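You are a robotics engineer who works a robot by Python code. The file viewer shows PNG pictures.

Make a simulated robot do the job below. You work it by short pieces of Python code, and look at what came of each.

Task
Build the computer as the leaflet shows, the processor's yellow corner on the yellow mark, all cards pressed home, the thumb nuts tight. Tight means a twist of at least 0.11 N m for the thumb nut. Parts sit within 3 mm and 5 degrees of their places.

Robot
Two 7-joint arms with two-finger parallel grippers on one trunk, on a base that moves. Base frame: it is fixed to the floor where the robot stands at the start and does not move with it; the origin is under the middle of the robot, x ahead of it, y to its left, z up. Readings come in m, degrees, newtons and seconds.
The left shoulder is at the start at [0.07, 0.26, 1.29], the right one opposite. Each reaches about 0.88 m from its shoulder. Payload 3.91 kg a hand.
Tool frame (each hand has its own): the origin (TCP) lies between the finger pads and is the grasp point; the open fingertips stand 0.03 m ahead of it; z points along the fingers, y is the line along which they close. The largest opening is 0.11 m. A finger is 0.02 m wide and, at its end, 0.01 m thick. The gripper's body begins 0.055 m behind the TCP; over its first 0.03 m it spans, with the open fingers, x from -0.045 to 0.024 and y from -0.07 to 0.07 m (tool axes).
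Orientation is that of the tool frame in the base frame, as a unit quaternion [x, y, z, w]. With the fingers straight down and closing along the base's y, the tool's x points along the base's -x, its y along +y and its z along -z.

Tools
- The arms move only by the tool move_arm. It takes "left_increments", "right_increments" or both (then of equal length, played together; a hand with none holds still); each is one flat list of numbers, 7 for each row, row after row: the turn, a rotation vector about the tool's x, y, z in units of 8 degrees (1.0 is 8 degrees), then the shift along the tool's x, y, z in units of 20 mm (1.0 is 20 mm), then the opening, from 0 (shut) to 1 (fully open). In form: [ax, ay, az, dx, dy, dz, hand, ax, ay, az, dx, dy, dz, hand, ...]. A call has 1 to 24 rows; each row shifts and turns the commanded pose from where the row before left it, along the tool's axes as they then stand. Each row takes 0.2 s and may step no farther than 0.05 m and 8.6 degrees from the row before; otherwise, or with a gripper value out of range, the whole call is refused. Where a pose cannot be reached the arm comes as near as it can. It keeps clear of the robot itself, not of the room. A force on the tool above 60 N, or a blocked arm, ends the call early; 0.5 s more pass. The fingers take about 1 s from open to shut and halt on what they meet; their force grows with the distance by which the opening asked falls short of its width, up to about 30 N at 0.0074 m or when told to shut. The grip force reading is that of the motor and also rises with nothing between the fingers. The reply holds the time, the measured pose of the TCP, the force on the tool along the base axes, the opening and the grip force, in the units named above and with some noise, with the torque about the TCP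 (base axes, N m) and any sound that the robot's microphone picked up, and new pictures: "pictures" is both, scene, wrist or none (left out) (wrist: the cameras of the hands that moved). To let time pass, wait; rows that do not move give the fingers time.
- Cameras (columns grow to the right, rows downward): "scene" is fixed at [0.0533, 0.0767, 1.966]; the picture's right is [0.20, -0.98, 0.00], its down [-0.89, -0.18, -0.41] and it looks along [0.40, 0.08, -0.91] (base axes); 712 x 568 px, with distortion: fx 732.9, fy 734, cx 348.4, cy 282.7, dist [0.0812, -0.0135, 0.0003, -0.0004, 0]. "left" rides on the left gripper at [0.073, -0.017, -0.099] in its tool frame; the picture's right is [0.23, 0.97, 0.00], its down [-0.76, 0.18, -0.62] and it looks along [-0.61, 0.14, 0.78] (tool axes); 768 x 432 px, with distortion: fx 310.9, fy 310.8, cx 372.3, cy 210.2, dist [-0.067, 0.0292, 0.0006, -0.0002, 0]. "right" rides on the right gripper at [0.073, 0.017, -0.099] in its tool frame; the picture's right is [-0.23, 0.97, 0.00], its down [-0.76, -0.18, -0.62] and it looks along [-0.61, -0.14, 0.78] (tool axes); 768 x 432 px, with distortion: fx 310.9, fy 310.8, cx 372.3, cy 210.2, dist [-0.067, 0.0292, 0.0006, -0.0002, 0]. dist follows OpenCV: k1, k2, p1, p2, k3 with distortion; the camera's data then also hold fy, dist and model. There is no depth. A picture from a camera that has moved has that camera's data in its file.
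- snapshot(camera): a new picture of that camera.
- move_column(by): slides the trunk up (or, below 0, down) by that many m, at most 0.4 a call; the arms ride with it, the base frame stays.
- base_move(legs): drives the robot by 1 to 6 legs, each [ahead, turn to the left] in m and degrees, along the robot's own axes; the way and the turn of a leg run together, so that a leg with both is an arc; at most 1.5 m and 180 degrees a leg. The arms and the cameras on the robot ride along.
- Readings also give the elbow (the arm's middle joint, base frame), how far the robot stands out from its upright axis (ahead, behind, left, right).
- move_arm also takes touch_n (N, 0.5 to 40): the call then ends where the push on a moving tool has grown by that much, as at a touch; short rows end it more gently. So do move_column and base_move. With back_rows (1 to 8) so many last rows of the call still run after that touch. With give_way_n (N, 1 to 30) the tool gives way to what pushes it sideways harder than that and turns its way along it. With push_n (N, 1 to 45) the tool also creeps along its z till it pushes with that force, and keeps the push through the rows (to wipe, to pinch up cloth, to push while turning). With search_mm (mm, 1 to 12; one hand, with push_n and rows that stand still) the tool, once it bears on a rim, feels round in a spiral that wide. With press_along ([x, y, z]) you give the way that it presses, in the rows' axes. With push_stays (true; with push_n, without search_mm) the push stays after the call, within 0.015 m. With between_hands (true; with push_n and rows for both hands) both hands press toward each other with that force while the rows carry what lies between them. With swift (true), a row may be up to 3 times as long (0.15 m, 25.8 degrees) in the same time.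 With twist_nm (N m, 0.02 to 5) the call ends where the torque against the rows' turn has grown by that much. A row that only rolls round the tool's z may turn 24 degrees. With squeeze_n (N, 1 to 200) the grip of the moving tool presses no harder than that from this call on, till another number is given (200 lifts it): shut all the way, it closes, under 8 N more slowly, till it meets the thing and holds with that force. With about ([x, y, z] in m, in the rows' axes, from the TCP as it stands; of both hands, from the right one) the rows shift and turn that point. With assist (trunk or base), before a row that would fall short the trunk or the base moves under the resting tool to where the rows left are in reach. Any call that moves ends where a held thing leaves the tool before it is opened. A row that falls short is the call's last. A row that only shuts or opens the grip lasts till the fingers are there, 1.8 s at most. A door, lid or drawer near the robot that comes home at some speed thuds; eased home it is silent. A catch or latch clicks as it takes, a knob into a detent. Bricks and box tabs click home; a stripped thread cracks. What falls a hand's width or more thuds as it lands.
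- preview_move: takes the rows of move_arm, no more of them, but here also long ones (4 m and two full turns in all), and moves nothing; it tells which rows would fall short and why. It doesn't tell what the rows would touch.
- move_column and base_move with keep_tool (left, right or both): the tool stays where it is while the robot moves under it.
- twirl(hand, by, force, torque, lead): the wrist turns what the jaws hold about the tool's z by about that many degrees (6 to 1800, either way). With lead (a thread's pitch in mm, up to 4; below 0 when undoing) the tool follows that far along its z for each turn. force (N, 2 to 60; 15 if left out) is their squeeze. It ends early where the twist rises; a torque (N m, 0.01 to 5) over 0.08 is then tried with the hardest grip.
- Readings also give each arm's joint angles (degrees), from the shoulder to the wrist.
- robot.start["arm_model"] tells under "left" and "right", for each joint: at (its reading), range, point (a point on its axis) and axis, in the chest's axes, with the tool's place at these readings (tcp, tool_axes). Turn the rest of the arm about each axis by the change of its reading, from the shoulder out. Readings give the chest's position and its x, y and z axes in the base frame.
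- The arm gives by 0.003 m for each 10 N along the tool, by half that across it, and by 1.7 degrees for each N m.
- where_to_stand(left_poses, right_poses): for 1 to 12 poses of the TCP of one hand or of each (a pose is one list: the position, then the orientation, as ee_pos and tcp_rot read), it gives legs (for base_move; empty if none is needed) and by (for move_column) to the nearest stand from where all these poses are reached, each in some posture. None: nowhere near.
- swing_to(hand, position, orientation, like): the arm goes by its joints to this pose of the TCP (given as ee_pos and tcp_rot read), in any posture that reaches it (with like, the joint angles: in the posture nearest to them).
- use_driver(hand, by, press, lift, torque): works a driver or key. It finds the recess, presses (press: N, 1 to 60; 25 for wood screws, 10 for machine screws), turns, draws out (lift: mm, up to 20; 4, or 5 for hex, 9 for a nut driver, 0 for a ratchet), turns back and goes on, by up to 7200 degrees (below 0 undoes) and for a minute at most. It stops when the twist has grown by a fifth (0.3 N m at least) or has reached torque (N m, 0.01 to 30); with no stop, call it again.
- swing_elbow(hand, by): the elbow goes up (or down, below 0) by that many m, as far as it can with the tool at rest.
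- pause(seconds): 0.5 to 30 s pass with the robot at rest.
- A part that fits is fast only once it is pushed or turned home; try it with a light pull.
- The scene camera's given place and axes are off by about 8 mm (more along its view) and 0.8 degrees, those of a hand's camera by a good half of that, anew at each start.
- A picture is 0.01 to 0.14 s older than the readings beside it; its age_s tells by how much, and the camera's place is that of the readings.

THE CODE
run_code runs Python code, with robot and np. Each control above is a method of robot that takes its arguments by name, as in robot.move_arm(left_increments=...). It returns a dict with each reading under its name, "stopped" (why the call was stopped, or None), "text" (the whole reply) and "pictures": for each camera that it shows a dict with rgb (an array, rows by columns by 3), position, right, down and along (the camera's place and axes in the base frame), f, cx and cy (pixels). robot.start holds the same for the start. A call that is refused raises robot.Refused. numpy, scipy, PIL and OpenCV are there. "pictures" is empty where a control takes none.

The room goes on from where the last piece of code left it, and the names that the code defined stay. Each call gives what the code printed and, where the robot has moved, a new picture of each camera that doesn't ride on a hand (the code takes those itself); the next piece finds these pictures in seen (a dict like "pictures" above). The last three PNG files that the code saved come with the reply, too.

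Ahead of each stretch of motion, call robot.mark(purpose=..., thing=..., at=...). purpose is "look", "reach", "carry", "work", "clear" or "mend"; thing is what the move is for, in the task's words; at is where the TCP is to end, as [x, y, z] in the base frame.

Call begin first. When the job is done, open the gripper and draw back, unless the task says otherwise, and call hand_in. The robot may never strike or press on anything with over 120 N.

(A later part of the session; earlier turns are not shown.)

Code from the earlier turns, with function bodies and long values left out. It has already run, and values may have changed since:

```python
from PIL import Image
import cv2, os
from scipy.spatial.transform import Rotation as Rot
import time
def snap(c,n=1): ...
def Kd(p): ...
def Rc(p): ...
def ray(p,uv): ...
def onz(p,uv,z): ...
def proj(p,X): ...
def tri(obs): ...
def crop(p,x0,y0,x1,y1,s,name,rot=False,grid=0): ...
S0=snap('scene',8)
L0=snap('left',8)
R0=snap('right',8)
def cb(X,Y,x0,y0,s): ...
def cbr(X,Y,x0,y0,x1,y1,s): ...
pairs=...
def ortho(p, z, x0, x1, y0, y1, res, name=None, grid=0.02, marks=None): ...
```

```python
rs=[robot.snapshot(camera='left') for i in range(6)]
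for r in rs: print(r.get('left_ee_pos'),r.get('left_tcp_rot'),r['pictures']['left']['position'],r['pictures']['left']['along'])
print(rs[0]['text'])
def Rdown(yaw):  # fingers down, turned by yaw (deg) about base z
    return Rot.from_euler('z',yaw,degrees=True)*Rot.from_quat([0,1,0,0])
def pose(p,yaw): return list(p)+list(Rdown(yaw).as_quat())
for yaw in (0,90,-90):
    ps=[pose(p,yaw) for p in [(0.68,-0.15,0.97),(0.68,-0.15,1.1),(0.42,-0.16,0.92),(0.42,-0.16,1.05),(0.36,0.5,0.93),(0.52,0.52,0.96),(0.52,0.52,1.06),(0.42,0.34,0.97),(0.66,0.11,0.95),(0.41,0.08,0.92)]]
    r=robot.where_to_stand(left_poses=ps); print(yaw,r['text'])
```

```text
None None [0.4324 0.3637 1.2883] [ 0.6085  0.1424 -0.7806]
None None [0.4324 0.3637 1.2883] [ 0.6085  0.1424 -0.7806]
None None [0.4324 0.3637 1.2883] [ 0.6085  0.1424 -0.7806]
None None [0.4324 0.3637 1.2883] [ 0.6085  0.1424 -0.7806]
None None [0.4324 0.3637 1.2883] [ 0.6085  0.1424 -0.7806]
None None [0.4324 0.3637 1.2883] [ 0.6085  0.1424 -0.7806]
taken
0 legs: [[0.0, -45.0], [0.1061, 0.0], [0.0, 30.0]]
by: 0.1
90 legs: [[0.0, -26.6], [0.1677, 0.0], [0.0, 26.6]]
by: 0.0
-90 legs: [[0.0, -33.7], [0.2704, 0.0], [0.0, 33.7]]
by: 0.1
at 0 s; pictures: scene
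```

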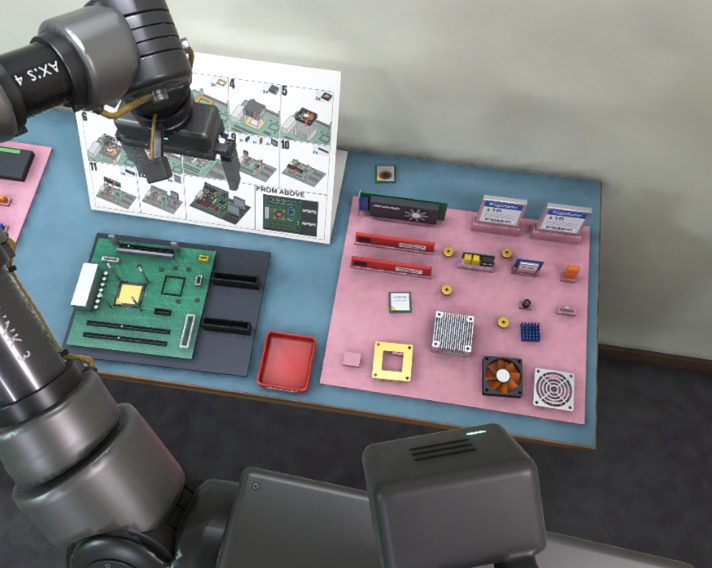

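```python
from scipy.optimize import least_squares
AM=robot.start['arm_model']
def fk(side,q):
    m=AM[side]; R=np.eye(3); t=np.zeros(3); pts=[]
    for i in range(7):
        a=np.array(m['axis'][i]); a/=np.linalg.norm(a); p=np.array(m['point'][i])
        pts.append(R@p+t)
        Ri=Rot.from_rotvec(a*np.radians(q[i]-m['at'][i])).as_matrix()
        t=R@(p-Ri@p)+t; R=R@Ri
    return R@np.array(m['tcp'])+t, R@np.array(m['tool_axes']).T, np.array(pts)
def ik(side,p,R,q0,w=0.003):
    rg=np.array(AM[side]['range']); mid=rg.mean(1); hw=(rg[:,1]-rg[:,0])/2
    def f(q):
        t,Rr,_=fk(side,q)
        return np.r_[(t-p)*10,Rot.from_matrix(Rr@R.T).as_rotvec()*3,w*((q-mid)/hw)**5]
    s=least_squares(f,np.clip(q0,rg[:,0]+.1,rg[:,1]-.1),bounds=(rg[:,0],rg[:,1]),x_scale=30,max_nfev=60)
    t,Rr,pts=fk(side,s.x)
    return s.x,np.linalg.norm(t-p),np.min(np.minimum(s.x-rg[:,0],rg[:,1]-s.x)),pts
q0=np.array(AM['left']['at'])
for d in (10,):
    q=q0.copy(); q[6]+=d; print('j7+10 -> yaw',(Rot.from_matrix(fk('left',q)[1])*Rdown(0).inv()).as_rotvec(degrees=True))
need=[((0.51,0.087,.92),10),((0.437,0.51,.92),2),((0.437,0.51,1.05),2),((0.41,0.08,.92),2),((0.42,-0.16,.92),2),((0.42,-0.16,1.05),2),((0.63,-0.07,.92),0),
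((0.68,-0.15,.97),-88),((0.68,-0.15,1.07),-88),((0.61,-0.17,.94),-88),((0.66,0.11,.95),-88),((0.365,0.49,.94),-88),((0.52,0.5,.96),-88),((0.52,0.5,1.04),-88),((0.42,0.345,.97),-88),((0.4,0.4,.94),-178),((0.4,0.4,.94),2)]
t0=time.time()
for head,ahead,col in [(-30,0,0),(-30,0,0.08),(-40,0,0.05),(-25,0.05,0.05)]:
    Rb=Rot.from_euler('z',head,degrees=True); o=Rb.apply([ahead,0,0])+[0,0,1.29+col]
    out=[]
    for p,yaw in need:
        qq=q0.copy(); qq[6]=np.clip(140+yaw-head,-170,170)
        q,e,m,pts=ik('left',Rb.inv().apply(np.array(p)-o),(Rb.inv()*Rdown(yaw)).as_matrix(),qq)
        out.append((p,yaw,round(e*1000),q.round().astype(int).tolist()))
    print(head,ahead,col,round(time.time()-t0,1))
    for o_ in out: print('   ',o_)
```

```text
j7+10 -> yaw [-0.0482192  -0.02457448 10.01718799]
-30 0 0 4.4
    ((0.51, 0.087, 0.92), 10, 57, [-66, 124, 23, 122, -33, -8, 172])
    ((0.437, 0.51, 0.92), 2, 0, [15, 113, -84, 111, -20, 2, 124])
    ((0.437, 0.51, 1.05), 2, 0, [42, 127, -77, 118, -54, 11, 120])
    ((0.41, 0.08, 0.92), 2, 53, [-66, 147, -5, 144, 5, -33, 172])
    ((0.42, -0.16, 0.92), 2, 152, [-66, 147, 24, 127, -11, -12, 172])
    ((0.42, -0.16, 1.05), 2, 155, [-66, 147, 62, 106, -61, 24, 172])
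    ((0.63, -0.07, 0.92), 0, 96, [-66, 147, 33, 98, -37, 14, 172])
    ((0.68, -0.15, 0.97), -88, 116, [-66, 147, 44, 97, -42, 12, 96])
    ((0.68, -0.15, 1.07), -88, 82, [-66, 147, 58, 92, -58, 17, 93])
    ((0.61, -0.17, 0.94), -88, 132, [-66, 147, 43, 106, -39, 7, 103])
    ((0.66, 0.11, 0.95), -88, 0, [-66, 142, 23, 97, -37, 13, 86])
    ((0.365, 0.49, 0.94), -88, 0, [5, 118, -91, 124, -4, -6, 32])
    ((0.52, 0.5, 0.96), -88, 0, [18, 111, -67, 103, -40, 10, 34])
    ((0.52, 0.5, 1.04), -88, 0, [23, 119, -61, 106, -49, 16, 34])
    ((0.42, 0.345, 0.97), -88, 0, [19, 109, -59, 140, -51, -15, 64])
    ((0.4, 0.4, 0.94), -178, 0, [22, 112, -78, 133, -34, -16, -43])
    ((0.4, 0.4, 0.94), 2, 0, [23, 112, -79, 133, -34, -16, 137])
-30 0 0.08 7.6
    ((0.51, 0.087, 0.92), 10, 86, [-66, 132, 7, 123, -14, -12, 172])
    ((0.437, 0.51, 0.92), 2, 0, [-7, 102, -73, 103, -9, -1, 126])
    ((0.437, 0.51, 1.05), 2, 0, [33, 119, -86, 115, -36, 4, 121])
    ((0.41, 0.08, 0.92), 2, 100, [-66, 144, -3, 137, -1, -24, 172])
    ((0.42, -0.16, 0.92), 2, 199, [-66, 147, 19, 128, -8, -13, 172])
    ((0.42, -0.16, 1.05), 2, 138, [-66, 147, 36, 120, -25, 1, 172])
    ((0.63, -0.07, 0.92), 0, 144, [-66, 147, 23, 103, -24, 7, 172])
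    ((0.68, -0.15, 0.97), -88, 159, [-66, 147, 35, 100, -32, 9, 97])
    ((0.68, -0.15, 1.07), -88, 107, [-66, 147, 46, 96, -45, 13, 96])
    ((0.61, -0.17, 0.94), -88, 180, [-66, 147, 35, 108, -30, 4, 102])
    ((0.66, 0.11, 0.95), -88, 51, [-66, 147, 7, 100, -17, 9, 91])
    ((0.365, 0.49, 0.94), -88, 0, [-26, 106, -73, 116, 10, -11, 35])
    ((0.52, 0.5, 0.96), -88, 0, [-8, 104, -56, 97, -25, 7, 37])
    ((0.52, 0.5, 1.04), -88, 0, [18, 111, -67, 103, -40, 10, 34])
    ((0.42, 0.345, 0.97), -88, 0, [-9, 101, -47, 131, -37, -23, 57])
    ((0.4, 0.4, 0.94), -178, 0, [-28, 105, -51, 124, -11, -20, -45])
    ((0.4, 0.4, 0.94), 2, 0, [-35, 107, -47, 124, -7, -20, 136])
-40 0 0.05 10.7
    ((0.51, 0.087, 0.92), 10, 47, [-66, 114, 11, 126, -25, -19, 172])
    ((0.437, 0.51, 0.92), 2, 0, [-15, 105, -95, 104, 19, 1, 131])
    ((0.437, 0.51, 1.05), 2, 0, [22, 129, -105, 114, -10, 11, 121])
    ((0.41, 0.08, 0.92), 2, 64, [-66, 131, -7, 142, -3, -33, 172])
    ((0.42, -0.16, 0.92), 2, 149, [-66, 147, 4, 135, 8, -26, 172])
    ((0.42, -0.16, 1.05), 2, 149, [-66, 147, 51, 102, -59, 27, 172])
    ((0.63, -0.07, 0.92), 0, 90, [-66, 138, 21, 102, -28, 8, 172])
    ((0.68, -0.15, 0.97), -88, 80, [-66, 147, 28, 95, -33, 13, 102])
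    ((0.68, -0.15, 1.07), -88, 33, [-66, 147, 43, 89, -52, 19, 97])
    ((0.61, -0.17, 0.94), -88, 102, [-66, 147, 29, 105, -32, 6, 108])
    ((0.66, 0.11, 0.95), -88, 0, [-65, 132, 9, 101, -27, 6, 87])
    ((0.365, 0.49, 0.94), -88, 0, [-28, 104, -97, 115, 35, -8, 34])
    ((0.52, 0.5, 0.96), -88, 0, [-6, 111, -86, 99, 2, 12, 44])
    ((0.52, 0.5, 1.04), -88, 0, [26, 122, -91, 105, -26, 16, 34])
    ((0.42, 0.345, 0.97), -88, 0, [-3, 113, -80, 135, -7, -21, 49])
    ((0.4, 0.4, 0.94), -178, 0, [-14, 109, -87, 127, 12, -18, -51])
    ((0.4, 0.4, 0.94), 2, 0, [-12, 109, -89, 127, 11, -18, 129])
-25 0.05 0.05 13.7
    ((0.51, 0.087, 0.92), 10, 72, [-66, 139, 4, 129, -8, -18, 172])
    ((0.437, 0.51, 0.92), 2, 0, [-12, 107, -70, 109, -8, -2, 123])
    ((0.437, 0.51, 1.05), 2, 0, [42, 122, -83, 119, -48, 5, 117])
    ((0.41, 0.08, 0.92), 2, 90, [-66, 147, -1, 143, -1, -29, 172])
    ((0.42, -0.16, 0.92), 2, 200, [-66, 147, 22, 133, -8, -16, 172])
    ((0.42, -0.16, 1.05), 2, 144, [-66, 147, 27, 136, -9, -19, 172])
    ((0.63, -0.07, 0.92), 0, 133, [-66, 147, 28, 108, -27, 5, 172])
    ((0.68, -0.15, 0.97), -88, 153, [-66, 147, 41, 105, -36, 7, 97])
    ((0.68, -0.15, 1.07), -88, 108, [-66, 147, 54, 102, -50, 12, 97])
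    ((0.61, -0.17, 0.94), -88, 176, [-66, 147, 41, 114, -34, 2, 102])
    ((0.66, 0.11, 0.95), -88, 30, [-66, 147, 15, 105, -25, 6, 89])
    ((0.365, 0.49, 0.94), -88, 0, [-18, 111, -79, 121, 8, -11, 29])
    ((0.52, 0.5, 0.96), -88, 0, [-6, 108, -55, 103, -27, 6, 35])
    ((0.52, 0.5, 1.04), -88, 0, [19, 114, -63, 108, -45, 10, 32])
    ((0.42, 0.345, 0.97), -88, 0, [-14, 106, -43, 138, -35, -25, 57])
    ((0.4, 0.4, 0.94), -178, 0, [-25, 110, -55, 130, -9, -22, -48])
    ((0.4, 0.4, 0.94), 2, 0, [-31, 111, -52, 130, -6, -22, 132])
at 0 s; pictures: none, as the robot has not moved
```

```python
def rodr(a,th):
    K=np.array([[0,-a[2],a[1]],[a[2],0,-a[0]],[-a[1],a[0],0]])
    return np.eye(3)+np.sin(th)[:,None,None]*K+(1-np.cos(th))[:,None,None]*(K@K)
def fkb(side,Q):
    m=AM[side]; n=len(Q); R=np.tile(np.eye(3),(n,1,1)); t=np.zeros((n,3)); P_=[];A_=[]
    for i in range(7):
        a=np.array(m['axis'][i],float); a/=np.linalg.norm(a); p=np.array(m['point'][i])
        P_.append(R@p+t); A_.append(R@a)
        Ri=rodr(a,np.radians(Q[:,i]-m['at'][i]))
        t=np.einsum('nij,nj->ni',R,p-Ri@p)+t; R=R@Ri
    return R@np.array(m['tcp'])+t,R@np.array(m['tool_axes']).T,np.stack(P_,1),np.stack(A_,1)
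def ikb(side,Pt,Rt,Q,it=60,marg=2,lim7=True):
    rg=np.array(AM[side]['range']).copy(); rg[:,0]+=marg; rg[:,1]-=marg
    if not lim7: rg[6]=[-720,720]
    Q=Q.copy()
    for k in range(it):
        t,R,P_,A_=fkb(side,Q)
        e=np.c_[Pt-t,0.3*Rot.from_matrix(Rt@R.transpose(0,2,1)).as_rotvec()]
        J=np.concatenate([np.cross(A_,t[:,None]-P_),0.3*A_],2).transpose(0,2,1)
        W=np.ones_like(Q)
        for _ in range(2):
            Jw=J*W[:,None,:]
            dq=np.degrees(np.einsum('nji,nj->ni',Jw,np.linalg.solve(Jw@Jw.transpose(0,2,1)+2e-4*np.eye(6),e[...,None])[...,0]))
            W=W*~(((Q<=rg[:,0]+1e-6)&(dq<0))|((Q>=rg[:,1]-1e-6)&(dq>0)))
        dq*=np.minimum(1,20/np.maximum(np.abs(dq).max(1),1e-9))[:,None]
        Q=np.clip(Q+dq,rg[:,0],rg[:,1])
    t,R,P_,A_=fkb(side,Q)
    return Q,np.linalg.norm(Pt-t,axis=1)+0.3*Rot.from_matrix(Rt@R.transpose(0,2,1)).magnitude(),P_
rng=np.random.default_rng(0)
rg=np.array(AM['left']['range'])
for z in (-0.37,-0.27,-0.17):
    xs=np.arange(0.7,0.15,-0.05); ys=np.arange(0.7,-0.36,-0.05)
    G=np.array([[x,y,z] for x in xs for y in ys]); ns=10
    Pt=np.repeat(G,ns,0); Q=rng.uniform(rg[:,0],rg[:,1],(len(Pt),7)); Q[::ns]=q0
    Q,e,_=ikb('left',Pt,np.tile(Rdown(0).as_matrix(),(len(Pt),1,1)),Q,lim7=False)
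    e=e.reshape(len(xs),len(ys),ns)
    print('z',z,'   y from .7 to -.35')
    for i,x in enumerate(xs): print('%.2f'%x,' '.join('#' if e[i,j,0]<.002 else ('+' if e[i,j].min()<.002 else '.') for j in range(len(ys))))
```

```text
z -0.37    y from .7 to -.35
0.70 . . . . . + + + + + + + + + . . . . . . . .
0.65 . . . + + + + + + + + + + + + . . . . . . .
0.60 . + + + + + + + + + . + + + + . . . . . . .
0.55 + + + + + + + + + + . + + + + + . . . . . .
0.50 + + + + + + + + + + + + + + + + + . . . . .
0.45 + + # # # # + + . + + + + + + + + . . . . .
0.40 # # # # # # # + + + + + + + + + . . . . . .
0.35 # # # # # # # + + + + . + + + + + . . . . .
0.30 # # # # # # # + + + . + + . + + + . . . . .
0.25 # # # # # # # . . . . . + . + + . . . . . .
0.20 # # # # # # . . . . . . . + + . . . . . . .
z -0.27    y from .7 to -.35
0.70 . . . . + + + + + + + + + + + . . . . . . .
0.65 . . + . + + + + + + + + + . + . . . . . . .
0.60 . + + + + + + + + + + + . + + + . . . . . .
0.55 + # # # # # # + + + . + + + + + . . . . . .
0.50 # # # # # # # # + + + + + + + + + . . . . .
0.45 # # # # # # # # # + + + + + + . + . . . . .
0.40 # # # # # # # # # + + + . + + + + . . . . .
0.35 # # # # # # # # # + + + . + + + + . . . . .
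0.30 # # # # # # . . . . . . + + + . + . . . . .
0.25 # # # # # . . . . . . . . . . . . . . . . .
0.20 # # # # . . . . . . . . . . + . . . . . . .
z -0.17    y from .7 to -.35
0.70 . . . . + + + + + + + + + + + . . . . . . .
0.65 . . + + + + + + + + + . + + + . . . . . . .
0.60 + . + # # # # + . + . . + + + + . . . . . .
0.55 # # # # # # # # # . + . + + + + . . . . . .
0.50 # # # # # # # # # . + + + + + + + . . . . .
0.45 # # # # # # # # # # + + . + + + + . . . . .
0.40 # # # # # # # # # # + + + + + + + . . . . .
0.35 # # # # # # # # . . . + . + . + + . . . . .
0.30 # # # # # # . . . . . . . + + + + . . . . .
0.25 # # # # # . . . . . . . . . + + + . . . . .
0.20 # # # # . . . . . . . . . . + + . . . . . .
at 0 s; pictures: none, as the robot has not moved
```

```python
np.set_printoptions(suppress=True,linewidth=170,precision=4)
def sols(side,p,yaw,ns=80,lim7=True):
    Q=rng.uniform(rg[:,0],rg[:,1],(ns,7))
    Q,e,P_=ikb(side,np.tile(p,(ns,1)),np.tile(Rdown(yaw).as_matrix(),(ns,1,1)),Q,lim7=lim7)
    ok=e<.001; Q=Q[ok];P_=P_[ok]; o=np.argsort(Q[:,0]); return Q[o],P_[o]
for p in [(0.44,0.5,-.33),(0.5,0.2,-.33),(0.5,0.05,-.33),(0.45,-0.05,-.33),(0.65,0.2,-.33)]:
    Q,P_=sols('left',np.array(p),0,lim7=False)
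    print(p,len(Q))
    for q,pp in list(zip(Q,P_))[::max(1,len(Q)//9)]: print('   ',q.round(0),'elbow',pp[3].round(2))
```

```text
(0.44, 0.5, -0.33) 46
    [-64. 119.  35. 104. -56.   5. 128.] elbow [0.26 0.58 0.06]
    [-61. 122.  28. 105. -51.   6. 130.] elbow [0.27 0.57 0.08]
    [-57. 127.  17. 105. -42.   8. 133.] elbow [0.28 0.56 0.1 ]
    [ -55.  145.   -9.  107.  -12.   12. -217.] elbow [0.34 0.48 0.15]
    [  81.   69.  -90.  101.  -82.   -5. -238.] elbow [ 0.23  0.6  -0.03]
    [ 86.  69. -98. 101. -79.  -4. 122.] elbow [ 0.24  0.6  -0.02]
    [ 88.  -3. 100. 101.  80.  -4. 172.] elbow [ 0.45  0.27 -0.02]
    [ 95.  -1. 111. 103.  68.   1. 169.] elbow [0.45 0.28 0.02]
    [ 116.   61. -145.  104.  -56.    4.  128.] elbow [0.26 0.58 0.06]
    [116.  15. 145. 106.  25.  11. 156.] elbow [0.4  0.38 0.14]
(0.5, 0.2, -0.33) 16
    [ 86.  29. -97. 102. -82.  -5. 164.] elbow [ 0.42  0.41 -0.03]
    [ 86.  29. -97. 102. -82.  -5. 164.] elbow [ 0.42  0.41 -0.03]
    [  86.   29.  -98.  103.  -82.   -5. -196.] elbow [ 0.42  0.41 -0.03]
    [ 86.  29. -98. 103. -81.  -5. 164.] elbow [ 0.42  0.41 -0.03]
    [  87.   29.  -99.  103.  -81.   -5. -196.] elbow [ 0.42  0.41 -0.02]
    [  88.   28. -100.  103.  -80.   -4.  164.] elbow [ 0.42  0.41 -0.02]
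    [  88.   28. -100.  103.  -80.   -4.  164.] elbow [ 0.42  0.41 -0.02]
    [  91.   28. -105.  103.  -76.   -3. -195.] elbow [ 0.42  0.41 -0.  ]
    [  92.   28. -107.  104.  -74.   -2. -195.] elbow [0.42 0.41 0.  ]
    [  93.   27. -108.  104.  -73.   -2. -194.] elbow [0.42 0.41 0.01]
    [  98.   25. -118.  105.  -65.    1.  168.] elbow [0.42 0.4  0.04]
    [ 100.   25. -121.  105.  -62.    2.  169.] elbow [0.42 0.39 0.05]
    [ 101.   24. -122.  105.  -61.    2.  169.] elbow [0.42 0.39 0.05]
    [ 102.   23. -125.  106.  -58.    3.  170.] elbow [0.42 0.39 0.06]
    [ 103.   23. -127.  106.  -57.    4.  170.] elbow [0.42 0.38 0.06]
    [ 109.   18. -139.  107.  -44.    7.  174.] elbow [0.42 0.35 0.1 ]
(0.5, 0.05, -0.33) 15
    [  86.    7.  -98.   90.  -82.   -4. -187.] elbow [ 0.45  0.28 -0.03]
    [ 86.   7. -98.  90. -82.  -4. 173.] elbow [ 0.45  0.28 -0.03]
    [ 87.   7. -98.  90. -82.  -3. 173.] elbow [ 0.45  0.27 -0.03]
    [  88.    7. -100.   90.  -80.   -2. -186.] elbow [ 0.45  0.27 -0.02]
    [  88.    7. -101.   91.  -79.   -2.  174.] elbow [ 0.45  0.27 -0.02]
    [  90.    6. -103.   91.  -77.   -1. -185.] elbow [ 0.45  0.27 -0.01]
    [  92.    6. -108.   92.  -72.    2.  176.] elbow [0.45 0.27 0.01]
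    [  95.    5. -113.   93.  -67.    4.  178.] elbow [0.45 0.26 0.02]
    [  95.    5. -113.   93.  -67.    4.  178.] elbow [0.45 0.26 0.02]
    [  96.    5. -113.   93.  -67.    4.  178.] elbow [0.45 0.26 0.03]
    [  96.    4. -114.   93.  -66.    5.  178.] elbow [0.45 0.26 0.03]
    [ 108.   -4. -136.   96.  -41.   14.  188.] elbow [0.43 0.21 0.1 ]
    [ 111.   -6. -142.   97.  -35.   15. -169.] elbow [0.43 0.2  0.11]
    [ 112.   -8. -145.   97.  -30.   16. -167.] elbow [0.42 0.19 0.12]
    [ 112.   -8. -145.   97.  -30.   16.  193.] elbow [0.42 0.19 0.12]
(0.45, -0.05, -0.33) 14
    [ 87.  -7. -99.  86. -81.  -3. 184.] elbow [ 0.44  0.18 -0.03]
    [  88.   -8. -101.   87.  -79.   -1.  185.] elbow [ 0.44  0.18 -0.02]
    [  91.   -8. -106.   88.  -74.    2.  187.] elbow [0.44 0.18 0.  ]
    [  92.   -8. -106.   88.  -74.    2. -173.] elbow [0.44 0.18 0.  ]
    [  92.   -8. -106.   88.  -73.    2.  187.] elbow [0.44 0.18 0.  ]
    [  93.   -9. -108.   89.  -71.    3. -173.] elbow [0.44 0.17 0.01]
    [  95.   -9. -111.   89.  -68.    5. -171.] elbow [0.44 0.17 0.02]
    [ 102.  -13. -122.   92.  -55.   11. -166.] elbow [0.43 0.15 0.06]
    [ 104.  -14. -125.   92.  -51.   12. -164.] elbow [0.42 0.15 0.07]
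    [ 109.  -17. -133.   93.  -41.   16.  201.] elbow [0.41 0.13 0.1 ]
    [ 111.  -19. -136.   94.  -36.   17. -517.] elbow [0.41 0.12 0.1 ]
    [ 113.  -21. -140.   94.  -31.   18. -155.] elbow [0.4  0.11 0.11]
    [ 113.  -21. -140.   94.  -31.   18. -155.] elbow [0.4  0.11 0.11]
    [ 113.  -21. -140.   94.  -31.   18.  205.] elbow [0.4  0.11 0.11]
(0.65, 0.2, -0.33) 20
    [ 86.  12. -97.  48. -82.   2. 127.] elbow [ 0.45  0.31 -0.03]
    [ 86.  12. -98.  49. -81.   3. 127.] elbow [ 0.45  0.31 -0.03]
    [  87.   12. -101.   50.  -79.    6. -231.] elbow [ 0.45  0.31 -0.02]
    [  93.   11. -116.   56.  -70.   16.  137.] elbow [0.45 0.31 0.  ]
    [  97.   10. -129.   60.  -59.   24.  145.] elbow [0.45 0.3  0.03]
    [ 98. -21. 133.  61.  57.  25. 225.] elbow [0.43 0.15 0.03]
    [ 101.    7. -140.   64.  -48.   29.  153.] elbow [0.45 0.29 0.05]
    [101. -19. 143.  64.  48.  30. 219.] elbow [0.43 0.16 0.05]
    [102. -19. 143.  64.  47.  30. 218.] elbow [0.43 0.16 0.05]
    [102. -18. 145.  64.  46.  30. 217.] elbow [0.43 0.16 0.05]
at 0 s; pictures: none, as the robot has not moved
```

```python
need=[((0.51,0.087,.92),-80),((0.437,0.51,.92),-88),((0.437,0.51,1.03),-88),((0.41,0.08,.92),-88),((0.42,-0.16,.92),-88),((0.42,-0.16,1.03),-88),((0.63,-0.07,.92),-88),
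((0.675,-0.15,.97),-88),((0.675,-0.15,1.05),-88),((0.61,-0.17,.93),-88),((0.66,0.11,.95),-88),((0.365,0.49,.93),-88),((0.365,0.49,1.03),-88),((0.52,0.5,.96),-88),((0.52,0.5,1.04),-88),((0.42,0.345,.97),-88),((0.42,0.345,1.05),-88),((0.4,0.4,.93),-178)]
def evalstand(head,ahead,col,ns=24,verbose=False):
    Rb=Rot.from_euler('z',head,degrees=True); o=Rb.apply([ahead,0,0])+[0,0,1.29+col]
    Pt=np.repeat([Rb.inv().apply(np.array(p)-o) for p,y in need],ns,0); Rt=np.repeat([(Rb.inv()*Rdown(y)).as_matrix() for p,y in need],ns,0)
    Q=rng.uniform([85,-10,-145,50,-80,-5,30],[135,70,-95,120,-20,20,90],(len(Pt),7))
    Q,e,P_=ikb('left',Pt,Rt,Q,it=40,marg=0)
    m=np.minimum(Q-rg[:,0],rg[:,1]-Q).min(1); m=np.minimum(m,90-Q[:,1]); m[e>.001]=-99
    m=m.reshape(-1,ns); Q=Q.reshape(-1,ns,7)
    print(head,ahead,col,m.max(1).round().astype(int))
    if verbose:
        for i in range(len(need)): print('    ',need[i],Q[i,m[i].argmax()].round())
for head,ahead in [(-15,0),(-20,0),(-25,0),(-30,0),(-20,0.04)]:
    for col in (-0.05,0,0.05): evalstand(head,ahead,col)
evalstand(-22,0,0,verbose=True)
```

```text
-15 0 -0.05 [ 23  -5 -13  12  15  16  22 -99 -99   5  21 -14 -20   5 -99   6   2   2]
-15 0 0 [ 24  -3  -8  17  14  15  22 -99 -99   3  22 -12 -16   9   1  10   5   4]
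-15 0 0.05 [ 25   1  -6  23  14  15  20 -99 -99 -99  24  -7 -14  12   8  15   7   9]
-20 0 -0.05 [ 22 -14 -19   7  19  21  22   5   2  16  20 -23 -27  -3 -13 -99 -14  -8]
-20 0 0 [ 24 -11 -16  12  19  20  23   2   5  15  21 -22 -25  -1  -7   5 -99  -6]
-20 0 0.05 [ 25  -7 -14  19  19  19  25 -99   5  12  24 -16 -23   2  -2   7   2  -1]
-25 0 -0.05 [ 20 -22 -26   3  24  25  23  18  14  22  19 -32 -36 -11 -17  -8 -43 -17]
-25 0 0 [ 23 -20 -24   8  23  25  23  18  16  22  22 -27 -33  -9 -13  -6 -23 -17]
-25 0 0.05 [ 24 -14 -22  15  23  24  25  19  18  22  24 -22 -32  -7 -11  -3  -7 -10]
-30 0 -0.05 [ 16 -30 -34 -99  25  28  23  19  16  21  19 -40 -44 -19 -23 -21 -99 -26]
-30 0 0 [ 21 -29 -32   4  25  27  24  20  17  23  21 -39 -42 -18 -20 -15 -41 -24]
-30 0 0.05 [ 24 -20 -30  11  25  25  25  22  20  25  23 -33 -40 -15 -19 -12 -16 -18]
-20 0.04 -0.05 [ 17 -20 -25   0  19  21  23  19  18  21  21 -29 -34  -9 -16 -99 -99 -14]
-20 0.04 0 [ 22 -18 -22   5  18  19  25  20  18  20  23 -28 -31  -7 -11  -2 -99 -12]
-20 0.04 0.05 [ 23 -12 -20  12  18  19  26  18  20  19  25 -25 -29  -5  -8   1 -99  -7]
-22 0 0 [ 23 -15 -19  10  20  22  24  12  13  19  22 -26 -28  -5  -9   0  -8  -9]
     ((0.51, 0.087, 0.92), -80) [  96.   37. -124.  116.  -61.   -9.  107.]
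     ((0.437, 0.51, 0.92), -88) [  85.  105. -110.  108.  -66.   -6.   26.]
     ((0.437, 0.51, 1.03), -88) [ 74. 109. -80. 115. -84.   3.  31.]
     ((0.41, 0.08, 0.92), -88) [ 100.   25. -136.  134.  -52.  -20.  122.]
     ((0.42, -0.16, 0.92), -88) [  93.   -3. -118.   96.  -62.    0.  122.]
     ((0.42, -0.16, 1.03), -88) [ 108.   -1. -114.  104.  -62.   12.  128.]
     ((0.63, -0.07, 0.92), -88) [  93.   11. -123.   69.  -60.   14.   85.]
     ((0.675, -0.15, 0.97), -88) [  90.  -10. -135.   26.  -67.   39.   69.]
     ((0.675, -0.15, 1.05), -88) [ 100.   -8. -133.   34.  -71.   42.   70.]
     ((0.61, -0.17, 0.93), -88) [  90.   -4. -121.   50.  -65.   19.   83.]
     ((0.66, 0.11, 0.95), -88) [  99.   36. -125.   85.  -61.   10.   73.]
     ((0.365, 0.49, 0.93), -88) [  97.  116. -115.  123.  -75.  -13.   29.]
     ((0.365, 0.49, 1.03), -88) [ 79. 118. -84. 130. -84.   1.  37.]
     ((0.52, 0.5, 0.96), -88) [  94.   95. -107.   97.  -77.   -2.   26.]
     ((0.52, 0.5, 1.04), -88) [ 44.  99. -49. 101. -84.   5.  29.]
     ((0.42, 0.345, 0.97), -88) [  92.   90. -107.  138.  -80.  -11.   71.]
     ((0.42, 0.345, 1.05), -88) [ 14.  98. -14. 144. -84.   4.  76.]
     ((0.4, 0.4, 0.93), -178) [  83.   99. -110.  131.  -69.  -16.  -37.]
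at 0 s; pictures: none, as the robot has not moved
```

```python
need2=[((0.416,-0.163,.92),-88),((0.675,-0.15,.965),-88),((0.675,-0.15,1.03),-88),((0.605,-0.17,.93),-88),((0.548,-0.17,.925),-88),((0.365,0.49,.93),-88),((0.365,0.49,1.0),-88),((0.44,0.51,1.0),-88),((0.52,0.5,1.03),-88),((0.42,0.345,1.03),-88),((0.4,0.4,.93),-178)]
def ev2(stands,ns=8):
    Pt=[];Rt=[]
    for x,y,head,col in stands:
        Rb=Rot.from_euler('z',head,degrees=True); o=np.array([x,y,1.29+col])
        Pt+= [Rb.inv().apply(np.array(p)-o) for p,yw in need2]; Rt+=[(Rb.inv()*Rdown(yw)).as_matrix() for p,yw in need2]
    Pt=np.repeat(Pt,ns,0);Rt=np.repeat(Rt,ns,0)
    Q=rng.uniform([85,-10,-145,50,-80,-5,30],[125,60,-105,110,-40,20,90],(len(Pt),7))
    Q,e,P_=ikb('left',Pt,Rt,Q,it=25,marg=0)
    m=np.minimum(Q-rg[:,0],rg[:,1]-Q).min(1); m=np.minimum(m,90-Q[:,1]); m[e>.001]=-99
    return m.reshape(len(stands),len(need2),ns).max(2)
st=[(x,y,h,c) for x in (-0.05,0,0.04,0.08) for y in (0.05,0,-0.05,-0.1,-0.15) for h in (0,-5,-10,-15,-20) for c in (0,0.06)]
M=ev2(st); o=np.argsort(-M.min(1))
for i in o[:14]: print(st[i],M[i].round().astype(int))
print()
for i,s in enumerate(st):
    if s[0]==0 and s[1]==0: print(s,M[i].round().astype(int))
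```

```text
(0.04, -0.15, 0, 0.06) [17  3  6 10 16  7  1 14 17 13 14]
(0.04, -0.15, 0, 0) [16  6  7 13 16  2 -2  9 10  9 11]
(0, -0.15, -5, 0) [22  5  8 17 21 -1 -4  9  9  6  8]
(0.08, -0.1, 0, 0.06) [ 7  0  3  6 10  1 -5  7 16 14 13]
(0.08, -0.15, 0, 0.06) [15 12 14 15 16  0 -6  7 13 11  9]
(0.08, -0.1, 0, 0) [ 9  3  5  8 11 -5 -7  4  9  8  9]
(0.08, -0.15, 0, 0) [15 13 13 15 17 -6 -7  5  9  1  4]
(0.04, -0.15, -5, 0.06) [20 14 17 19 21 -2 -8  5 16  7  6]
(0.04, -0.1, -5, 0.06) [15  3  6 10 14 -2 -8  5 12 12 10]
(0.04, -0.1, -5, 0) [15  6  8 13 15 -8 -9  2  6  5  5]
(0.04, -0.15, -5, 0) [ 20  17  17  20  22  -9 -10   1   8   1   0]
(0, -0.15, -10, 0.06) [ 25  16  19  23  25  -5 -11   3  11   3   3]
(-0.05, -0.15, -15, 0) [ 23   6   9  22  24 -11 -12   0   5  -5  -4]
(0.08, -0.05, -5, 0) [  7   2   4   7   8 -10 -13  -3   5   1   6]

(0, 0, 0, 0) [-99 -99 -99 -99 -99  16  10  14  15  17  21]
(0, 0, 0, 0.06) [-99 -99 -99 -99 -99  19  15  20  17  20  25]
(0, 0, -5, 0) [  3 -99 -99 -99 -99   7   2  11  12  12  18]
(0, 0, -5, 0.06) [  1 -99 -99 -99 -99  11   6  15  17  17  23]
(0, 0, -10, 0) [  8 -99 -99 -99   1  -4  -6   2   6   9  12]
(0, 0, -10, 0.06) [  8 -99 -99 -99 -99   2  -4   7  15  13  12]
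(0, 0, -15, 0) [ 14 -99 -99   4  11 -14 -15  -6   2   5   4]
(0, 0, -15, 0.06) [ 13 -99 -99 -99   9  -7 -14  -5   8  10   9]
(0, 0, -20, 0) [ 18   1   6  15  19 -24 -24 -14  -6 -99  -7]
(0, 0, -20, 0.06) [ 18 -99   2  12  17 -15 -23 -14  -2   5   0]
at 0 s; pictures: none, as the robot has not moved
```

```python
pairs={'bl':((108,848),(138,605)),'br':((1300,1020),(1255,818)),'10':((1077,525),(1122,323)),'11':((117,633),(153,416)),'9':((818,484),(845,283)),'fa tl':((967,772),(955,573)),'fa br':((1233,983),(1195,779))}
LP={}
for k,(a,b) in pairs.items():
    X,e=tri([(S0,cb(*a,70,40,5)),(L0,cbr(*b,200,70,560,290,4))]); print(k,X.round(4),e); LP[k]=X
A=np.array(list(LP.values())); c=A.mean(0); n=np.linalg.svd(A-c)[2][2]; n*=np.sign(n[2]); print(c,n)
def onplane(p,uv,c,n):
    v=ray(p,uv)[0]; o=p['position']; return o+v*((c-o)@n)/(v@n)
print('top right',onplane(S0,cb(1354,157,70,40,5),c,n))
leaf_c,leaf_n=c,n
```

```text
bl [0.5685 0.6167 0.8922] [array([0.8, 1.2]), array([0.8, 1.4])]
br [0.5997 0.2228 0.8573] [array([-1.2,  2.6]), array([-1.3,  3.3])]
10 [0.689  0.3077 0.9954] [array([0.5, 2.5]), array([0.5, 3.1])]
11 [0.6167 0.6138 0.9456] [array([0. , 2.5]), array([-0.3,  2.9])]
9 [0.6962 0.3948 0.9823] [array([1. , 2.3]), array([1.1, 2.8])]
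fa tl [0.636  0.3403 0.9198] [array([-0.7,  2.8]), array([-0.9,  3.5])]
fa br [0.6043 0.2464 0.8675] [array([-1. ,  2.4]), array([-1.2,  3. ])]
[0.6301 0.3918 0.9229] [-0.7551 -0.1084  0.6466]
top right [0.7847 0.2383 1.0777]
at 0 s; pictures: none, as the robot has not moved
```

```python
im=(255*(R0['rgb']/255.)**0.55).astype(np.uint8).copy()
for x,y in [(0.38,-0.17),(0.75,-0.15),(0.45,0.0),(0.45,-0.46)]:
    uv=proj(R0,[[x,y,z] for z in np.linspace(0,0.85,12)])
    for u in uv: cv2.circle(im,(int(u[0]),int(u[1])),2,(255,0,0),-1)
Image.fromarray(im).resize((1536,864)).save('a.png')
im=(255*(S0['rgb']/255.)**0.5).astype(np.uint8); Image.fromarray(im).resize((1424,1136)).save('b.png')
print(onz(R0,[[238,168],[585,75],[500,2],[580,2],[130,2],[225,80]],0.0))
```

```text
[[ 0.8826 -1.2115  0.    ]
 [ 0.8078  0.2475  0.    ]
 [ 0.5018 -0.0702  0.    ]
 [ 0.559   0.1891  0.    ]
 [ 0.2192 -1.2549  0.    ]
 [ 0.5206 -1.0745  0.    ]]
at 0 s; pictures: a.png, b.png
```

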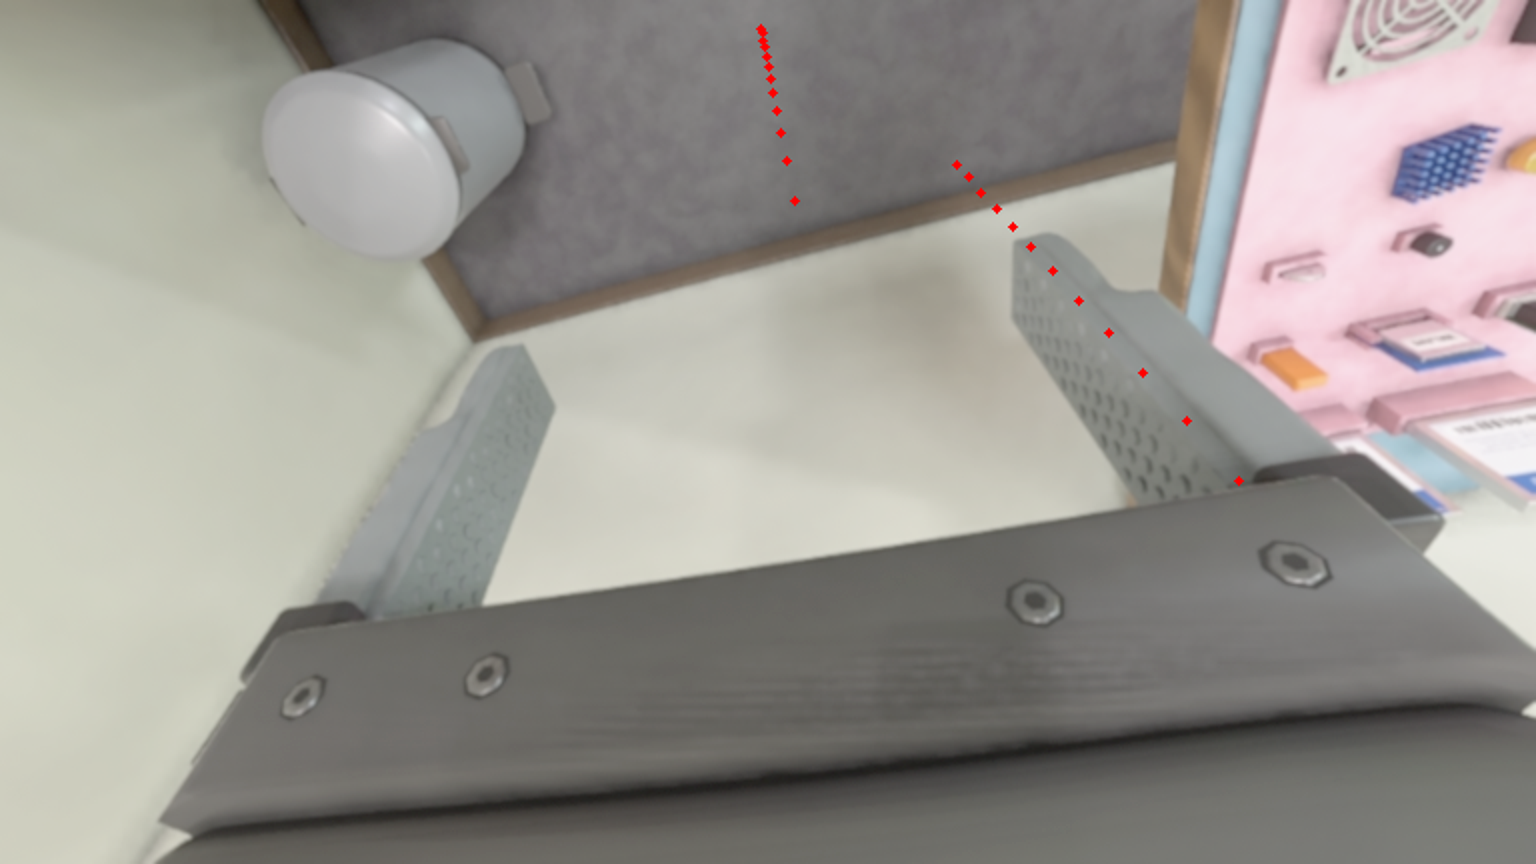

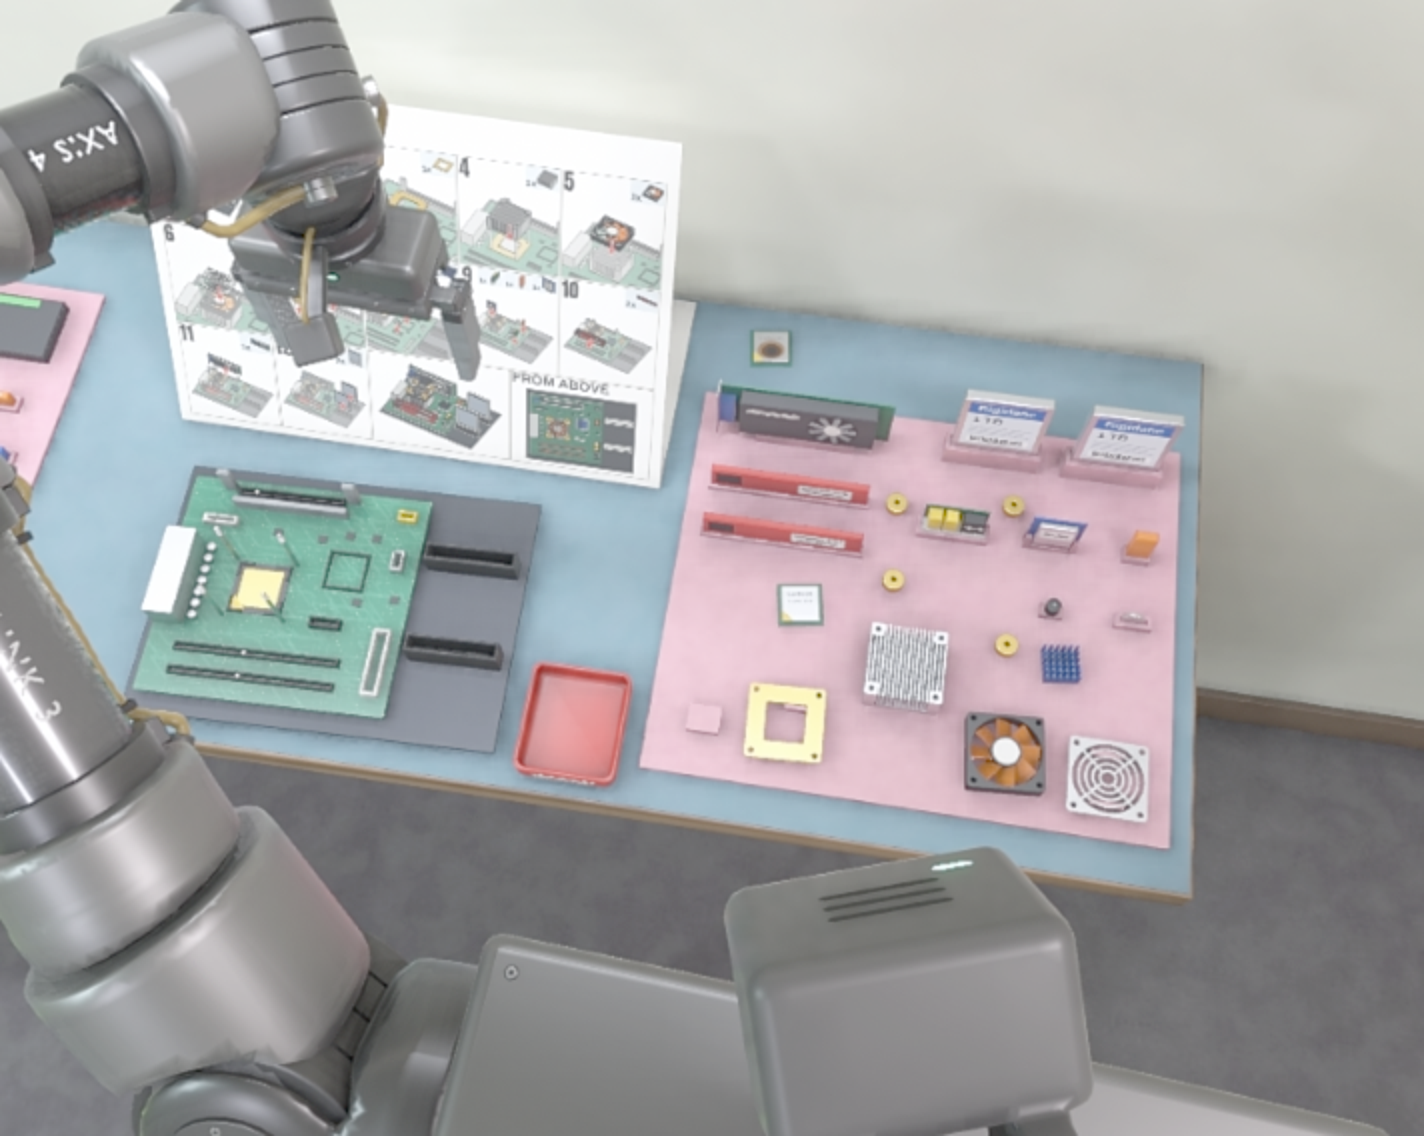

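```python
st=[(x,y,h,c) for x in (0.0,0.03,0.06) for y in (-0.15,-0.18,-0.21,-0.24) for h in (-3,0,4,8) for c in (0,0.04)]
M=ev2(st); o=np.argsort(-M.min(1))
for i in o[:20]: print(st[i],M[i].round().astype(int))
```

```text
(0.06, -0.24, 4, 0.04) [22 16 18 21 23 11  7 17  6 11  6]
(0.06, -0.21, 4, 0.04) [19 11 13 17 20  8  5 17 11 13 14]
(0.03, -0.21, 4, 0) [20  6  7 14 19 12  8  9  5 11 16]
(0.06, -0.18, 4, 0.04) [15  5  8 13 15  9  5 16 16 12 15]
(0.06, -0.24, 4, 0) [21 17 18 21 23  9  4 10  8  7 11]
(0.06, -0.21, 8, 0) [17  4  5 12 15 15  9 12  8 12  5]
(0.03, -0.21, 0, 0.04) [22 13 15 20 22  8  3 14  8 10 12]
(0.06, -0.21, 4, 0) [19 13 14 18 20  7  3 12 11  8 13]
(0.03, -0.24, 0, 0.04) [24 18 20 24 24 10  5 17  3 10  7]
(0.06, -0.24, 8, 0.04) [20  7 10 15 19 18 14 13  3 14 10]
(0.0, -0.21, -3, 0.04) [24 11 14 21 25  7  3 16 11 11 12]
(0.03, -0.18, 0, 0.04) [20  7 10 16 19  7  2 16 15 12 13]
(0.06, -0.21, 8, 0.04) [16  2  5 11 16 16 13 18 14 15  2]
(0.06, -0.18, 4, 0) [16  7  8 13 17  7  2 12 12  9 14]
(0.03, -0.21, 0, 0) [24 15 16 20 24  5  1 10 10  5  9]
(0.03, -0.15, 0, 0.04) [17  1  4 11 15  6  2 15 14 13 15]
(0.0, -0.21, -3, 0) [25 14 16 22 24  4  1 10  8  4  8]
(0.06, -0.15, 4, 0) [13  1  2  9 12  6  3 10 11 10 15]
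(0.0, -0.21, 0, 0) [20  3  7 18 22 10  7 12  1  7 14]
(0.06, -0.24, 8, 0) [20  9 10 16 19 15  9 14  1 10  5]
at 0 s; pictures: none, as the robot has not moved
```

```python
robot.mark(purpose='reach',thing='processor',at=[0.526,0.2,1.188])
r=robot.base_move(legs=[[0,-79.0],[0.209,0],[0,82.0]])
print(r['text'])
```

```text
time_s: 8.9
left_ee_pos: [0.5367, 0.1834, 1.1884]
left_tcp_rot: [-0.006, 1.0, 0.0, 0.0]
left_wrist_force: [0.3, 0.1, -0.7]
left_torque: [-0.01, 0.01, -0.03]
left_gripper_width: 0.1096
left_grasp_force: 0.1
left_joint angles: [-37.7, 143.5, 32.4, 104.1, -60.4, 33.5, 145.5]
left_elbow: [0.3118, 0.2743, 1.5237]
right_ee_pos: [0.4431, -0.6726, 1.1011]
right_tcp_rot: [-0.007, 1.0, 0.001, 0.0]
right_wrist_force: [-0.4, 0.5, -1.3]
right_torque: [-0.05, 0.0, 0.03]
right_gripper_width: 0.1101
right_grasp_force: 0.1
right_joint angles: [-28.6, 125.1, 14.2, 120.0, -58.3, 17.1, 138.2]
right_elbow: [0.2458, -0.7643, 1.4732]
trunk travel left (down, up): [-0.8, 0.14]
robot x, y, heading: [0.0344, -0.2041, 0.6]
stands out: [0.56, 0.284, 0.555, 0.649]
chest position: [0.0347, -0.2027, 1.2903]
chest axes: [[0.9999, 0.0127, -0.0003], [-0.0127, 0.9999, -0.0003], [0.0003, 0.0003, 1.0]]
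at 9 s; pictures: scene
```

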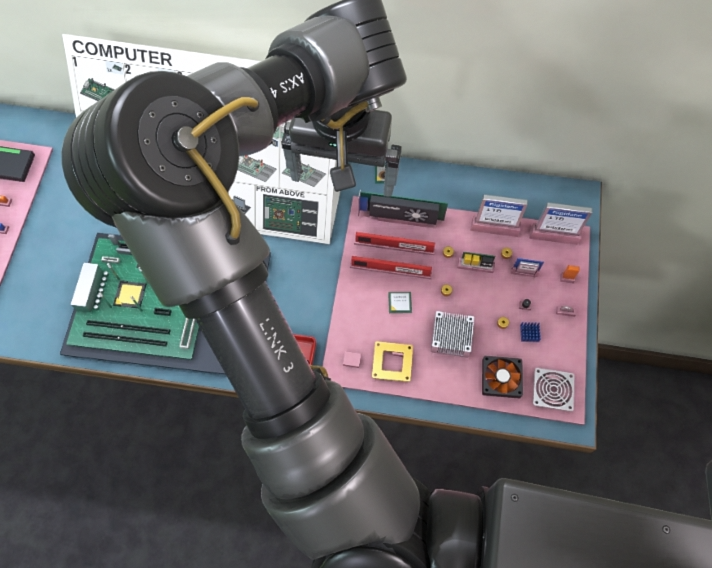

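```python
LAST=r
S1=snap('scene',6); L1=snap('left',6); R1=snap('right',4)
print(L1['position'],L1['right'],L1['down'],L1['along'])
crop(S1,50,20,210,130,7,'a.png')
crop(L1,0,0,768,300,2,'b.png',rot=True)
```

```text
[0.4642 0.1666 1.2879] [-0.2395  0.9709 -0.0012] [0.7593 0.188  0.623 ] [ 0.6051  0.1483 -0.7822]
at 9 s; pictures: a.png, b.png
```

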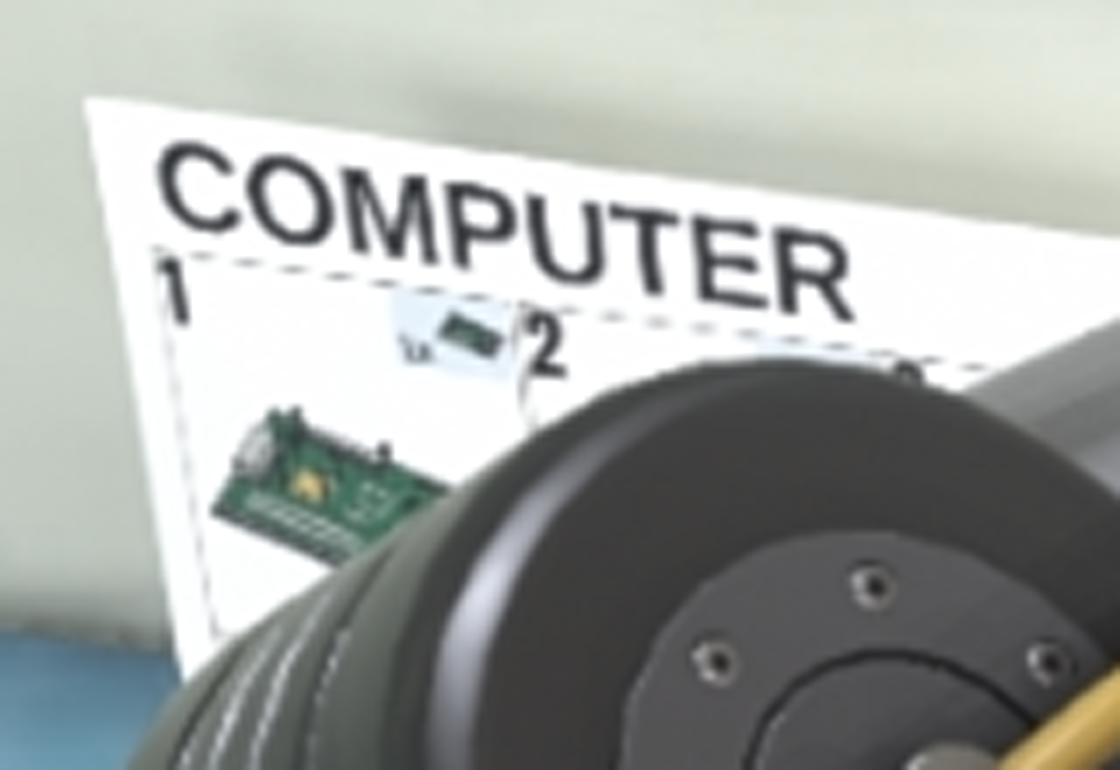

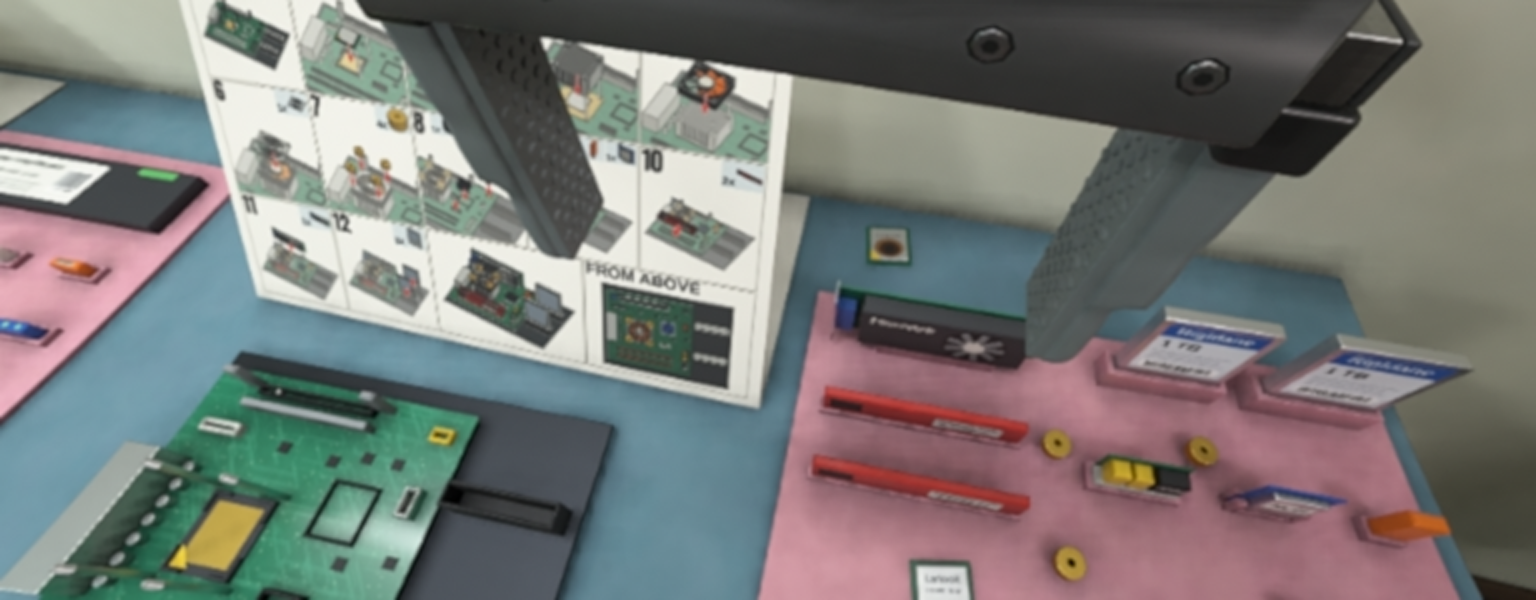

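```python
chest=np.array([0.0346,-0.2033,1.2903]); Rb=Rot.from_euler('z',0.72,degrees=True)
def tochest(p,R): return Rb.inv().apply(np.array(p)-chest),(Rb.inv()*R).as_matrix()
def solsW(p,R,ns=150,seedB=True):
    pc,Rm=tochest(p,R)
    Q=rng.uniform([80,-10,-147,50,-84,-5,-100],[150,80,-80,120,-10,20,160],(ns,7)) if seedB else rng.uniform(rg[:,0],rg[:,1],(ns,7))
    Q,e,P_=ikb('left',np.tile(pc,(ns,1)),np.tile(Rm,(ns,1,1)),Q,marg=3)
    Q=Q[e<.001]; return Q[np.argsort(Q[:,0])]
qA=np.array(LAST['left_joint angles'])
for p in [(0.42,0.38,1.15),(0.38,0.42,1.15),(0.45,0.3,1.18),(0.40,0.36,1.2)]:
    Q=solsW(p,Rdown(0)); Q=Q[Q[:,1]<90]
    print(p,len(Q))
    for qB in Q[::max(1,len(Q)//4)]:
        s=np.linspace(0,1,21)[:,None]; t,R,P_,_=fkb('left',qA+(qB-qA)*s); W=Rb.apply(t)+chest
        d=W[-1]-W[0]; u=np.clip((W-W[0])@d/(d@d),0,1); dev=np.linalg.norm(W-W[0]-u[:,None]*d,axis=1)
        print('   ',qB.round(),'dev %.3f zmin %.3f xmax %.3f'%(dev.max(),W[:,2].min(),W[:,0].max()),'mid',W[10].round(2),'tilt',np.degrees(np.arccos(-R[:,2,2])).max().round())
```

```text
(0.42, 0.38, 1.15) 0
(0.38, 0.42, 1.15) 0
(0.45, 0.3, 1.18) 0
(0.4, 0.36, 1.2) 0
at 9 s; pictures: none, as the robot has not moved
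```

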